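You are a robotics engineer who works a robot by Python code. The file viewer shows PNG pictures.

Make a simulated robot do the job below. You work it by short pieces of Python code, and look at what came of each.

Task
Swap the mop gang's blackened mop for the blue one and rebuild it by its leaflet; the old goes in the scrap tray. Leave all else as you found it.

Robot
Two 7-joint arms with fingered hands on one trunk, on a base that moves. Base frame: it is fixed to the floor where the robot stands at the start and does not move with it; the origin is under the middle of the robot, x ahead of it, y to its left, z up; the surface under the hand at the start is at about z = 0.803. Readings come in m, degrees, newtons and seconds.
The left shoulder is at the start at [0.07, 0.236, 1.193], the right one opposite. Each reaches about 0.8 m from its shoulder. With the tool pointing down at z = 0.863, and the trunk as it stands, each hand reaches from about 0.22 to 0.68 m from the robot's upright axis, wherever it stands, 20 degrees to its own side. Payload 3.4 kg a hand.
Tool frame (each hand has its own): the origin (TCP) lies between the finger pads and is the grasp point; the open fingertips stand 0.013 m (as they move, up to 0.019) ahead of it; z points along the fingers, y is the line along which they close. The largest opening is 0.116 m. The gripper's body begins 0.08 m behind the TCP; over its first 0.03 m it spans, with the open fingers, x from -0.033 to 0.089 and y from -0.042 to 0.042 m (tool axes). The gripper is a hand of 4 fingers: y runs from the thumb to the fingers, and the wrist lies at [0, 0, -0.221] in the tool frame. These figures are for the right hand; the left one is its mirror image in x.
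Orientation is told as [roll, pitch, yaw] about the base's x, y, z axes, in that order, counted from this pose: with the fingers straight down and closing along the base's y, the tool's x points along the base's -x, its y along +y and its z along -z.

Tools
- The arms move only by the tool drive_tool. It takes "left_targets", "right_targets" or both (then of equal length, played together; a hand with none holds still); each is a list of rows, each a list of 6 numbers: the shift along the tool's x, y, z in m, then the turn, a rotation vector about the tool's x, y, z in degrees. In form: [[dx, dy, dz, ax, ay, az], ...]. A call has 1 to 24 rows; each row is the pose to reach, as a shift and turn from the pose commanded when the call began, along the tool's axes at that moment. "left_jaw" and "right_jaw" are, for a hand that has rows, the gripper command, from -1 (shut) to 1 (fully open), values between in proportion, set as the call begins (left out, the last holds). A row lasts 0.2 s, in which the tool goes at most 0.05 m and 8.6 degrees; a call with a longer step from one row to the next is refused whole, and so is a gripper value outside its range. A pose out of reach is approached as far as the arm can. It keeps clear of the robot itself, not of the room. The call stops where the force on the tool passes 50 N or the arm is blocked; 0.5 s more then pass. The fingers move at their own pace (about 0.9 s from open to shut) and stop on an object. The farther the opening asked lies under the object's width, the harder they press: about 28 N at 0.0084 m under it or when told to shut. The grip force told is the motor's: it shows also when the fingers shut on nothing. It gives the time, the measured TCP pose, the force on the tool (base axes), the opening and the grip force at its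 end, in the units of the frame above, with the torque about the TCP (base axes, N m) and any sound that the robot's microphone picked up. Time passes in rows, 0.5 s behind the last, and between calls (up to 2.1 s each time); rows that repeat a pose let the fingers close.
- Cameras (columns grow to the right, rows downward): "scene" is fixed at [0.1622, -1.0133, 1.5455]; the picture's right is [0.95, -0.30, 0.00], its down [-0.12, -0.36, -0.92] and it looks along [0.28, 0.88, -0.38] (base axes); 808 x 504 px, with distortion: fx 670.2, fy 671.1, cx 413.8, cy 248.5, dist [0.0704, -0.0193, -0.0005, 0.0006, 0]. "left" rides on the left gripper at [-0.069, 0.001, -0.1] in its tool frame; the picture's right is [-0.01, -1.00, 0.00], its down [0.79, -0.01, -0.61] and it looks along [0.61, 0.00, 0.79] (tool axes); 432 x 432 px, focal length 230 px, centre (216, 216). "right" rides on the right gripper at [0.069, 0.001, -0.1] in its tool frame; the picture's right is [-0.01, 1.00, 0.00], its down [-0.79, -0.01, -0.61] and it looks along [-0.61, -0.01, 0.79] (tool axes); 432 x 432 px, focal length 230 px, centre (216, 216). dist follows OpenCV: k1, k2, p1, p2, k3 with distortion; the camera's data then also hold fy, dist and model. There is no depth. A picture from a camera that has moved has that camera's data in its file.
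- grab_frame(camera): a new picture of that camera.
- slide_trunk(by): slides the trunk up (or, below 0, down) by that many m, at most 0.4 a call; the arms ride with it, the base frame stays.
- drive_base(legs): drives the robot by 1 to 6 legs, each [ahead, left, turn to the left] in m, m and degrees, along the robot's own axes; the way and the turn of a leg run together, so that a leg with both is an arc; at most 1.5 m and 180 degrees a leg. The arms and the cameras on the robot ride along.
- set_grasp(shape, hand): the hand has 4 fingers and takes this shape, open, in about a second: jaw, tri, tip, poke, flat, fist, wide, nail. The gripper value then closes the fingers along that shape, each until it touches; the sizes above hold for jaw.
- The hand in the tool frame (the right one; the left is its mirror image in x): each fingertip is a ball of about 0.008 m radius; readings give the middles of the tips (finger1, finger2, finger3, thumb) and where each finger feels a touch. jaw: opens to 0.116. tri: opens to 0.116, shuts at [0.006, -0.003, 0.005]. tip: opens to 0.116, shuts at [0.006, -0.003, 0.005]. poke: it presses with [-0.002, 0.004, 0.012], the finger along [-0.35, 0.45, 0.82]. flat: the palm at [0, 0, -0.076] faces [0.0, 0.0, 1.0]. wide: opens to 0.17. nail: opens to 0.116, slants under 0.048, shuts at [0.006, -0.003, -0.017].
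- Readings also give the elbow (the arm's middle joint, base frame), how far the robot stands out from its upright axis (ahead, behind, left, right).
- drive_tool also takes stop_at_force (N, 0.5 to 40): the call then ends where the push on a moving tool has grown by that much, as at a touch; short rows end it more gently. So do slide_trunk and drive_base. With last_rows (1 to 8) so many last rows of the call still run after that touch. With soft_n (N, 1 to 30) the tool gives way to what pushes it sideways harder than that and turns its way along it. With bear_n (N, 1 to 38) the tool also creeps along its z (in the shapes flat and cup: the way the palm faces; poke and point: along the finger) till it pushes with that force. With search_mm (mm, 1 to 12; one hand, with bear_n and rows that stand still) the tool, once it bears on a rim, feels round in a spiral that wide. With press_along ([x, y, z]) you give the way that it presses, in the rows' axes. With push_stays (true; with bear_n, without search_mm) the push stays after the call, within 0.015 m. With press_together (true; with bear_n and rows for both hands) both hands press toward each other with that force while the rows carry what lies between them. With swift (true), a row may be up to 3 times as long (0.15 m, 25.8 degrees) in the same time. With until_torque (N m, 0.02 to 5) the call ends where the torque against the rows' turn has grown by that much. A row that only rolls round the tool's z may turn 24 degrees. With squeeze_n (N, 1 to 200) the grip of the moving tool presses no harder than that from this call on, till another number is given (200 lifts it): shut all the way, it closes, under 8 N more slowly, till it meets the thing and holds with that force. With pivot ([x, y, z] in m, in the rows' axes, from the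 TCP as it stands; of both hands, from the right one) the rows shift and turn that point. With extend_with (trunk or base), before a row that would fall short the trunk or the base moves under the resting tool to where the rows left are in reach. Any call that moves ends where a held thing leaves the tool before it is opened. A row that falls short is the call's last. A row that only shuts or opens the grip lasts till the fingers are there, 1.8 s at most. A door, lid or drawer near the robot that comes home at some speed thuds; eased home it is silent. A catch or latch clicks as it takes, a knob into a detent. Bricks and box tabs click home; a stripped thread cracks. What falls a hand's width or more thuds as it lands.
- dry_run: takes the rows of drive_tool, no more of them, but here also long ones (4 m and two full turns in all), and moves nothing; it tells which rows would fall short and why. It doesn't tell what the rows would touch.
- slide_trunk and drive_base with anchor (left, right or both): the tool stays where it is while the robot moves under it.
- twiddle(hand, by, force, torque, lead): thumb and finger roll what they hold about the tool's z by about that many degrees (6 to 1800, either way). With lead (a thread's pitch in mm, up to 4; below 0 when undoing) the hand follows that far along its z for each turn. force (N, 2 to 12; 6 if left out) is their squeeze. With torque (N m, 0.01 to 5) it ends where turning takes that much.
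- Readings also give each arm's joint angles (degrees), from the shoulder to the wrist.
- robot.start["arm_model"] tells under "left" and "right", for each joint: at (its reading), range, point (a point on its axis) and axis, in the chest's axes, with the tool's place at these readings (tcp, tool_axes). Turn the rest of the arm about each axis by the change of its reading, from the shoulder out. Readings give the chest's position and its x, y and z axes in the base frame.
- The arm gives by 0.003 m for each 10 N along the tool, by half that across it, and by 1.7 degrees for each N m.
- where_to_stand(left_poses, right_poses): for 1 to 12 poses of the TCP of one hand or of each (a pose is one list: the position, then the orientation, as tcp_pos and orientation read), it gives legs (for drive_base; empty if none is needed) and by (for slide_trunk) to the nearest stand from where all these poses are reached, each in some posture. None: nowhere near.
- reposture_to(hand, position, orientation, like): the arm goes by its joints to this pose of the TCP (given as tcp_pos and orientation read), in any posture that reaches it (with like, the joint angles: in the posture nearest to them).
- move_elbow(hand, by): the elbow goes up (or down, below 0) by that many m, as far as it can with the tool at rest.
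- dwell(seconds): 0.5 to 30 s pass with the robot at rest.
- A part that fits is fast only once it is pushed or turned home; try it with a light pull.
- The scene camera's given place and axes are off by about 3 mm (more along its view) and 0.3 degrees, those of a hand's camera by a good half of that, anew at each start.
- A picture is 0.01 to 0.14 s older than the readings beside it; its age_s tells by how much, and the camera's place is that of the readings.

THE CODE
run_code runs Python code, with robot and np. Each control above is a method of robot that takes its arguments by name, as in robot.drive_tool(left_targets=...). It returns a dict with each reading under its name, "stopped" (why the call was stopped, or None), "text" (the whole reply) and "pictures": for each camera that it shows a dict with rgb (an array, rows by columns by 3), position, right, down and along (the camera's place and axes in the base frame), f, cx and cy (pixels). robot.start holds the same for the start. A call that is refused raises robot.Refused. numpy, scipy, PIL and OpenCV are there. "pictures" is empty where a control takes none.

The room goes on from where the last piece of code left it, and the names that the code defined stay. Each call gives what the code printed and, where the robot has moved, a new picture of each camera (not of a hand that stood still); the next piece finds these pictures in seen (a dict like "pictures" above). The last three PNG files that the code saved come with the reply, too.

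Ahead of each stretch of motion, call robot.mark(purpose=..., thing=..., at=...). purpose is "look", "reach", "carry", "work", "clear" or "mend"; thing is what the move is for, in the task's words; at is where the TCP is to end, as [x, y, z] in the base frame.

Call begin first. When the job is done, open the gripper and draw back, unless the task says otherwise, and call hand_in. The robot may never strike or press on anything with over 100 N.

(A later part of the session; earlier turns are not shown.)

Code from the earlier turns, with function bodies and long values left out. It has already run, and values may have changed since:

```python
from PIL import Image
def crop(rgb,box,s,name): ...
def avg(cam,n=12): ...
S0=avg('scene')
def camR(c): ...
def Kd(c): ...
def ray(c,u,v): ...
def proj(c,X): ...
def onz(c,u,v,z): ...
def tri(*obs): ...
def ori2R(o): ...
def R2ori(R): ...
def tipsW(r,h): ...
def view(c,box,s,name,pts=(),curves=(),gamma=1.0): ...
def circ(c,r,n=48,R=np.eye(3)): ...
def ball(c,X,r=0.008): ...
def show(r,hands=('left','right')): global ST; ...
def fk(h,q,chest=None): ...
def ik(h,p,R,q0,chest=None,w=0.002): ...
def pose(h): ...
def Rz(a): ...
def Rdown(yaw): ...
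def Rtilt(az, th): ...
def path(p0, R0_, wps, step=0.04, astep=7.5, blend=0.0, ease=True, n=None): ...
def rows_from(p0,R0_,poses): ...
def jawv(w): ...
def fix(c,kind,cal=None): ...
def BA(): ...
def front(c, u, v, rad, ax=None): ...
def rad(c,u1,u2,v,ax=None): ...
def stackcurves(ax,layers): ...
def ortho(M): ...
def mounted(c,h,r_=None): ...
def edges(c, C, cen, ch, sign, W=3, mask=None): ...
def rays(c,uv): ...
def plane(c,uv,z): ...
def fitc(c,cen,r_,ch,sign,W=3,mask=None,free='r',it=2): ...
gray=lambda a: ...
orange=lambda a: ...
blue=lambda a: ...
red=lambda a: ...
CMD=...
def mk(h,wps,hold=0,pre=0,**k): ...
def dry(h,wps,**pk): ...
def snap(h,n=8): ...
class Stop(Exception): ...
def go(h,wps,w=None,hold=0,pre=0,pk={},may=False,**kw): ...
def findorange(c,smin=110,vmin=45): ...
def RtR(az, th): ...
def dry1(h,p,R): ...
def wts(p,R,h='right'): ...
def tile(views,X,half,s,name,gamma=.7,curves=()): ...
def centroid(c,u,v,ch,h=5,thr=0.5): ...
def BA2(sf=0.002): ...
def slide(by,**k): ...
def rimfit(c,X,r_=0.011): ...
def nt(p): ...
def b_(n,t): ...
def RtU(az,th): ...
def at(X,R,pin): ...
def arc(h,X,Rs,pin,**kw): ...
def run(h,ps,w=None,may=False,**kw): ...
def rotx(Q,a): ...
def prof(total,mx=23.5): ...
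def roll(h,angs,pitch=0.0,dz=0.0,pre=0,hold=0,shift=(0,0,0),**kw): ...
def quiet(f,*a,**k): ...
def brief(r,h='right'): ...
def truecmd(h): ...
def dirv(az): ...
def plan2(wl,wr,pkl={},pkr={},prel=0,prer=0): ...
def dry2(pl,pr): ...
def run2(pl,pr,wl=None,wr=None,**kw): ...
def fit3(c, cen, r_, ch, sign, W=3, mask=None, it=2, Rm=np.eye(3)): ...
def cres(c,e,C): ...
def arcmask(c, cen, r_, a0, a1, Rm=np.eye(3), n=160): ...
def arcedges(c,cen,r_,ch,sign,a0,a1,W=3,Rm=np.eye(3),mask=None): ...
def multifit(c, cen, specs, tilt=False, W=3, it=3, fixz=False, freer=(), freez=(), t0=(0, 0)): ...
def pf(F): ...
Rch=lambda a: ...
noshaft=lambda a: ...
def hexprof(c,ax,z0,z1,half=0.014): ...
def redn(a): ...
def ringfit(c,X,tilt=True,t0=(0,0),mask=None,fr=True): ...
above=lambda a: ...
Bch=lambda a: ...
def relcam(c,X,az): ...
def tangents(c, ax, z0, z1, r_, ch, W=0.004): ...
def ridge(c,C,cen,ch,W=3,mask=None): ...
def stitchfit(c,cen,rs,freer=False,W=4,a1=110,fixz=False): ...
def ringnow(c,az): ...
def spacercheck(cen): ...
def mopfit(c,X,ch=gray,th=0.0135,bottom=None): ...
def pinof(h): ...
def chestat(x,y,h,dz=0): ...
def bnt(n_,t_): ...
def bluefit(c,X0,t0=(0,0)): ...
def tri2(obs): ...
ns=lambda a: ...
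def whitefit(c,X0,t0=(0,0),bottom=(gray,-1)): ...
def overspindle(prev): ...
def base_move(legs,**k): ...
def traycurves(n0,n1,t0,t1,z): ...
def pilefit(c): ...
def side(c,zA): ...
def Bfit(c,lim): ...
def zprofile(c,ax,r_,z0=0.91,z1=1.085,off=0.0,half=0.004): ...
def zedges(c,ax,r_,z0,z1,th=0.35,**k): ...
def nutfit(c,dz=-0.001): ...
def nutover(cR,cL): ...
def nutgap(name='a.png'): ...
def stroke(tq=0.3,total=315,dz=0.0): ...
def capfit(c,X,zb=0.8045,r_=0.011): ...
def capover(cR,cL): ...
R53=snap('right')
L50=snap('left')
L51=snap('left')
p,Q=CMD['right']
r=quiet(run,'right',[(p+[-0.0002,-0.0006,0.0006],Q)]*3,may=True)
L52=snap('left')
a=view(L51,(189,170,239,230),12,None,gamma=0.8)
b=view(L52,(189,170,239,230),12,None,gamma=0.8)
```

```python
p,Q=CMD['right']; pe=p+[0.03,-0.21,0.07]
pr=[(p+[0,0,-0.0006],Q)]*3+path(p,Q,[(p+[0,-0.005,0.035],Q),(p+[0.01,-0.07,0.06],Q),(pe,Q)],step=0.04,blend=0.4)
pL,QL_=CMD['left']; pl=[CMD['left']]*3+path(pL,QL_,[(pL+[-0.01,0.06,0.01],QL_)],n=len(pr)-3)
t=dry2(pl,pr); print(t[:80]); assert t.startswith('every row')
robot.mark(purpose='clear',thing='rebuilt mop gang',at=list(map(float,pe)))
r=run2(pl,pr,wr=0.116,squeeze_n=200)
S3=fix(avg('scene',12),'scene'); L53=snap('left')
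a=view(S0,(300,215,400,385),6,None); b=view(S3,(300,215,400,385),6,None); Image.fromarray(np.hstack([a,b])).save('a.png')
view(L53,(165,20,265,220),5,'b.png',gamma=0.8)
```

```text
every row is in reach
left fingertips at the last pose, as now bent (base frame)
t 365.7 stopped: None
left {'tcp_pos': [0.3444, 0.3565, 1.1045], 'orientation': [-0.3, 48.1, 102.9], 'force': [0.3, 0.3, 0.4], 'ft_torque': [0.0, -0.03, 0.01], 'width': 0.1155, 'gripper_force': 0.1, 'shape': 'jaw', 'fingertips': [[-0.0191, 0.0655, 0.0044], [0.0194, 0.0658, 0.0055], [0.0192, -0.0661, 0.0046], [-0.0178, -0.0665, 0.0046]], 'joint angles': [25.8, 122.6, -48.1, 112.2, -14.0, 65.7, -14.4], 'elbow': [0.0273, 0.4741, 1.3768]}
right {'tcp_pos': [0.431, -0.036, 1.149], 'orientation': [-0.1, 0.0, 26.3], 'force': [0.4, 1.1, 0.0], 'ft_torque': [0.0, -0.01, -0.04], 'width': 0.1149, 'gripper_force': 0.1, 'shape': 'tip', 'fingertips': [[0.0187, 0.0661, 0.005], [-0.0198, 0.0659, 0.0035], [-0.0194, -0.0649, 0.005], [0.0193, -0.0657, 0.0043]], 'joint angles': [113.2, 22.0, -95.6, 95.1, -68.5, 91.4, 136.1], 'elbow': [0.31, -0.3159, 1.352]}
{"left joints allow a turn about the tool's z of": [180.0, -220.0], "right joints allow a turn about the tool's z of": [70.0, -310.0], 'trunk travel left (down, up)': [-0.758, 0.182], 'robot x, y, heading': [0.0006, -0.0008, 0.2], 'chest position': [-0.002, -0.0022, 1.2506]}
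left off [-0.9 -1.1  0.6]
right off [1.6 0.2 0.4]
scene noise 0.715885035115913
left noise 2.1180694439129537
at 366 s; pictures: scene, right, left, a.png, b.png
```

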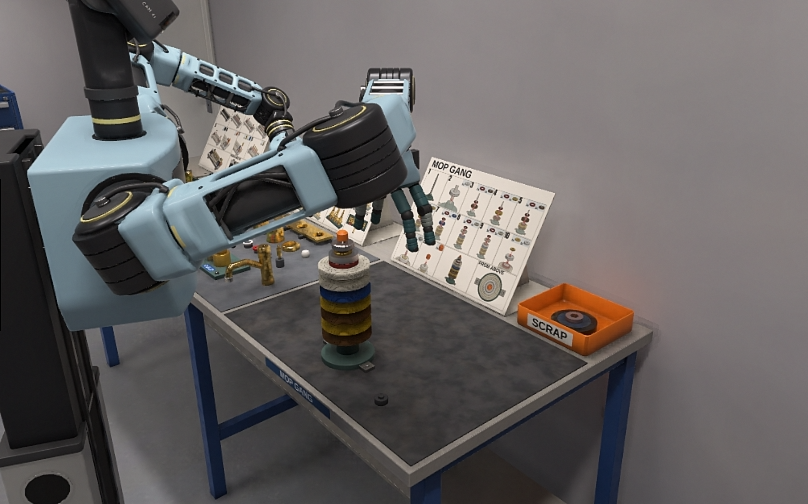

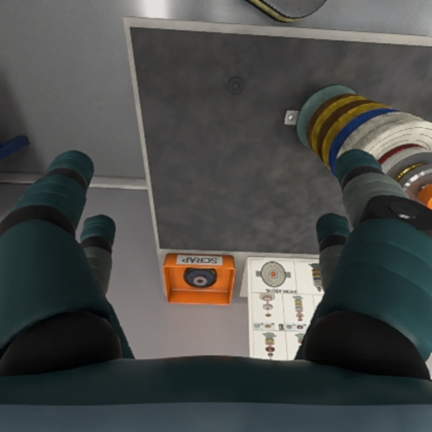

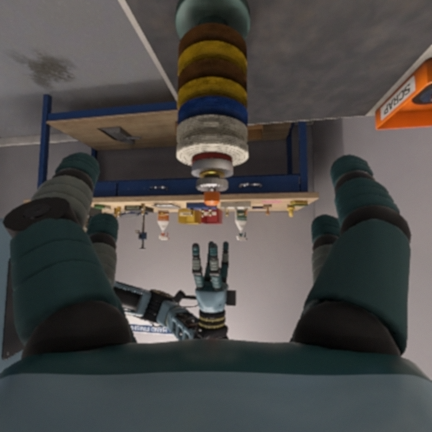

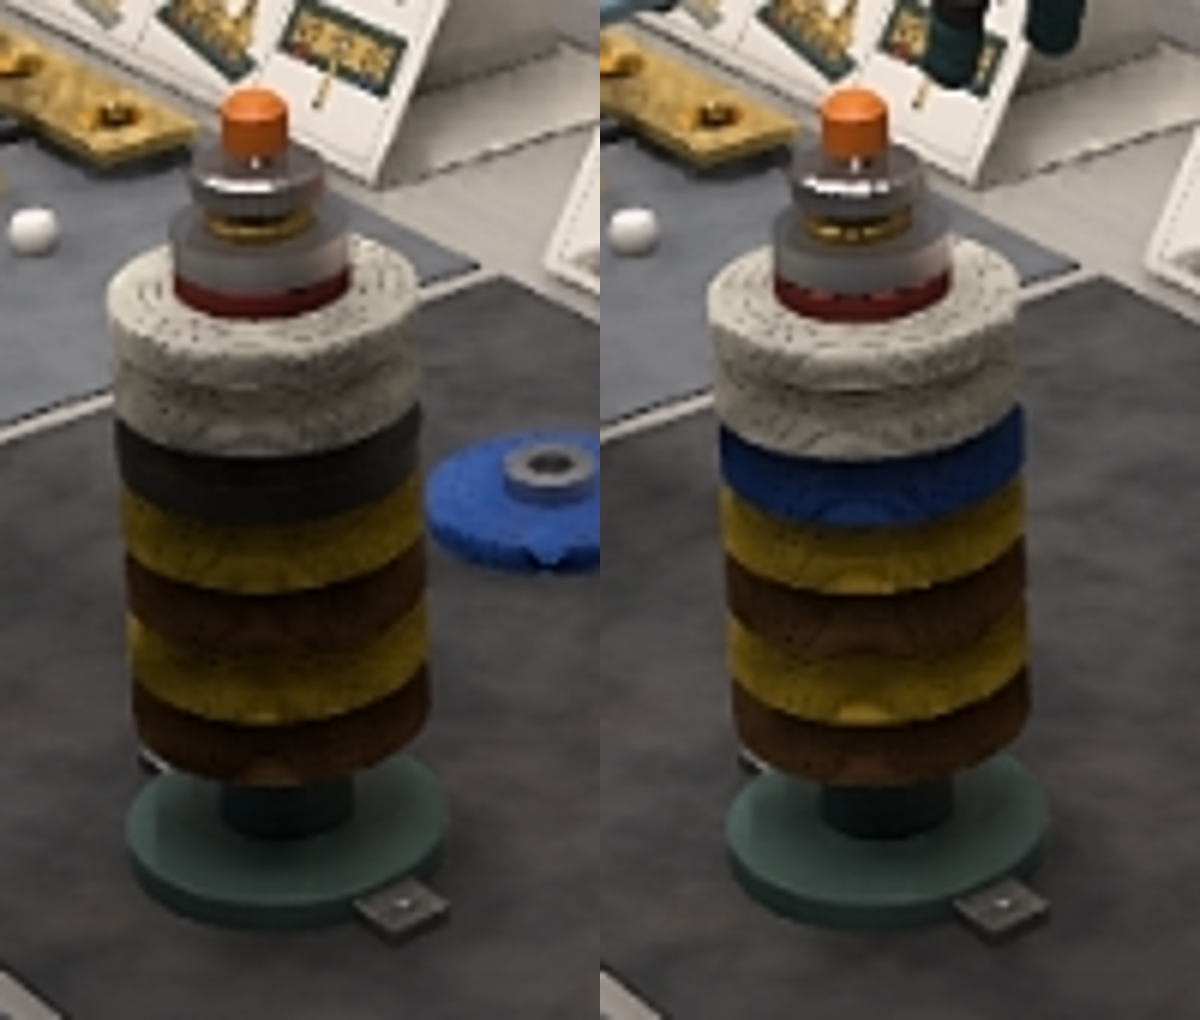

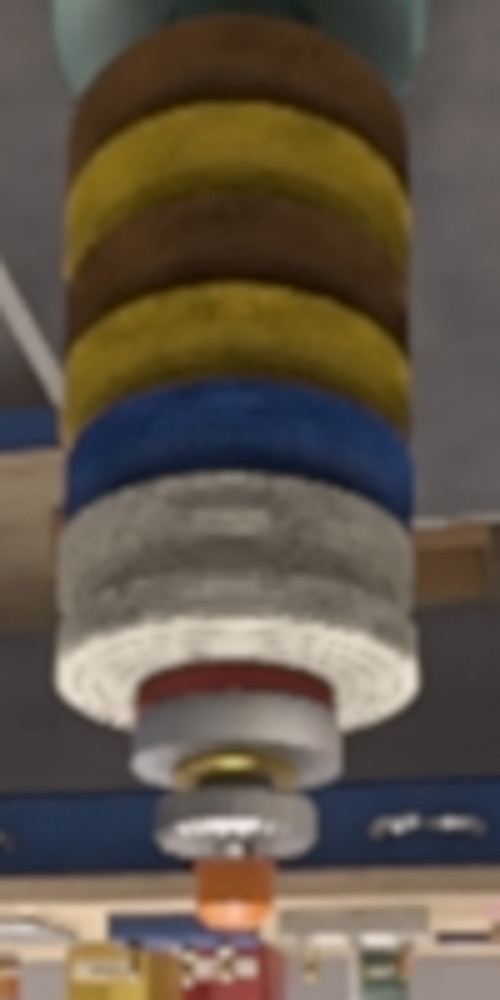

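```python
box=(180,140,680,500)
a=view(S0,box,2,None); b=view(S3,box,2,None)
d=np.clip(np.abs(a.astype(float)*(b.mean()/a.mean())-b).max(2)*3,0,255).astype(np.uint8)
Image.fromarray(np.vstack([a,b])).save('a.png'); Image.fromarray(d).save('b.png')
for nm,c in (('start',S0),('now',S3)):
    I=orange(c['rgb'].astype(float))[222:246,332:353]; m=np.clip(I-50,0,None); yy,xx=np.mgrid[222:246,332:353]; print(nm,'cap centre px',round((m*xx).sum()/m.sum(),2),round((m*yy).sum()/m.sum(),2))
```

```text
start cap centre px 341.82 233.67
now cap centre px 341.73 233.86
at 366 s; pictures: a.png, b.png
```

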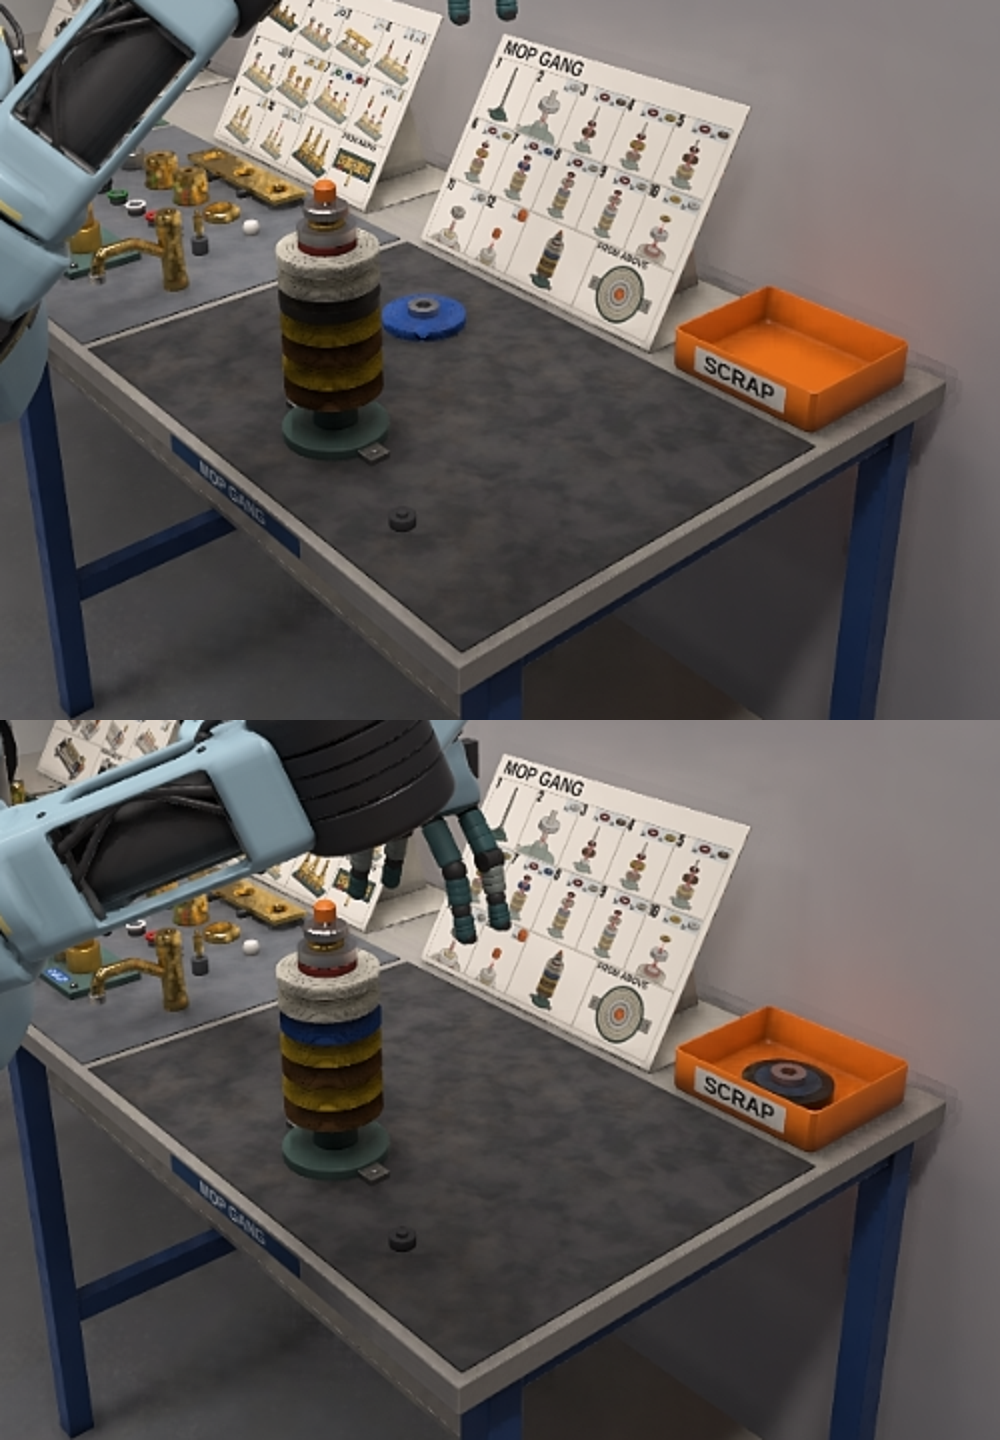

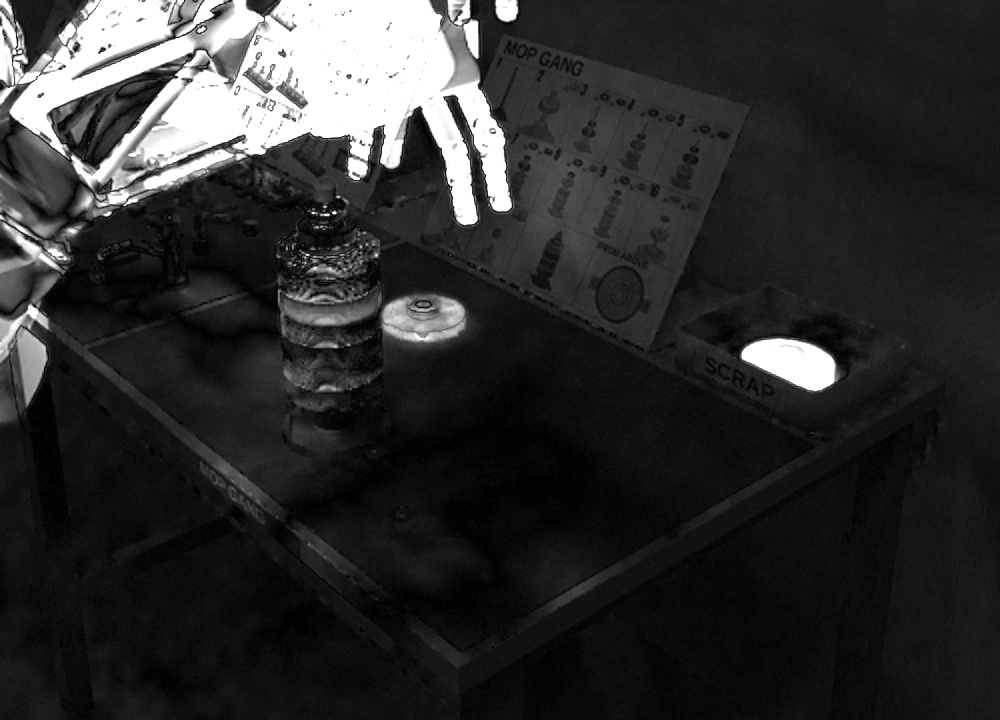

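Request:
hand_in()

```text
Handed in.
```

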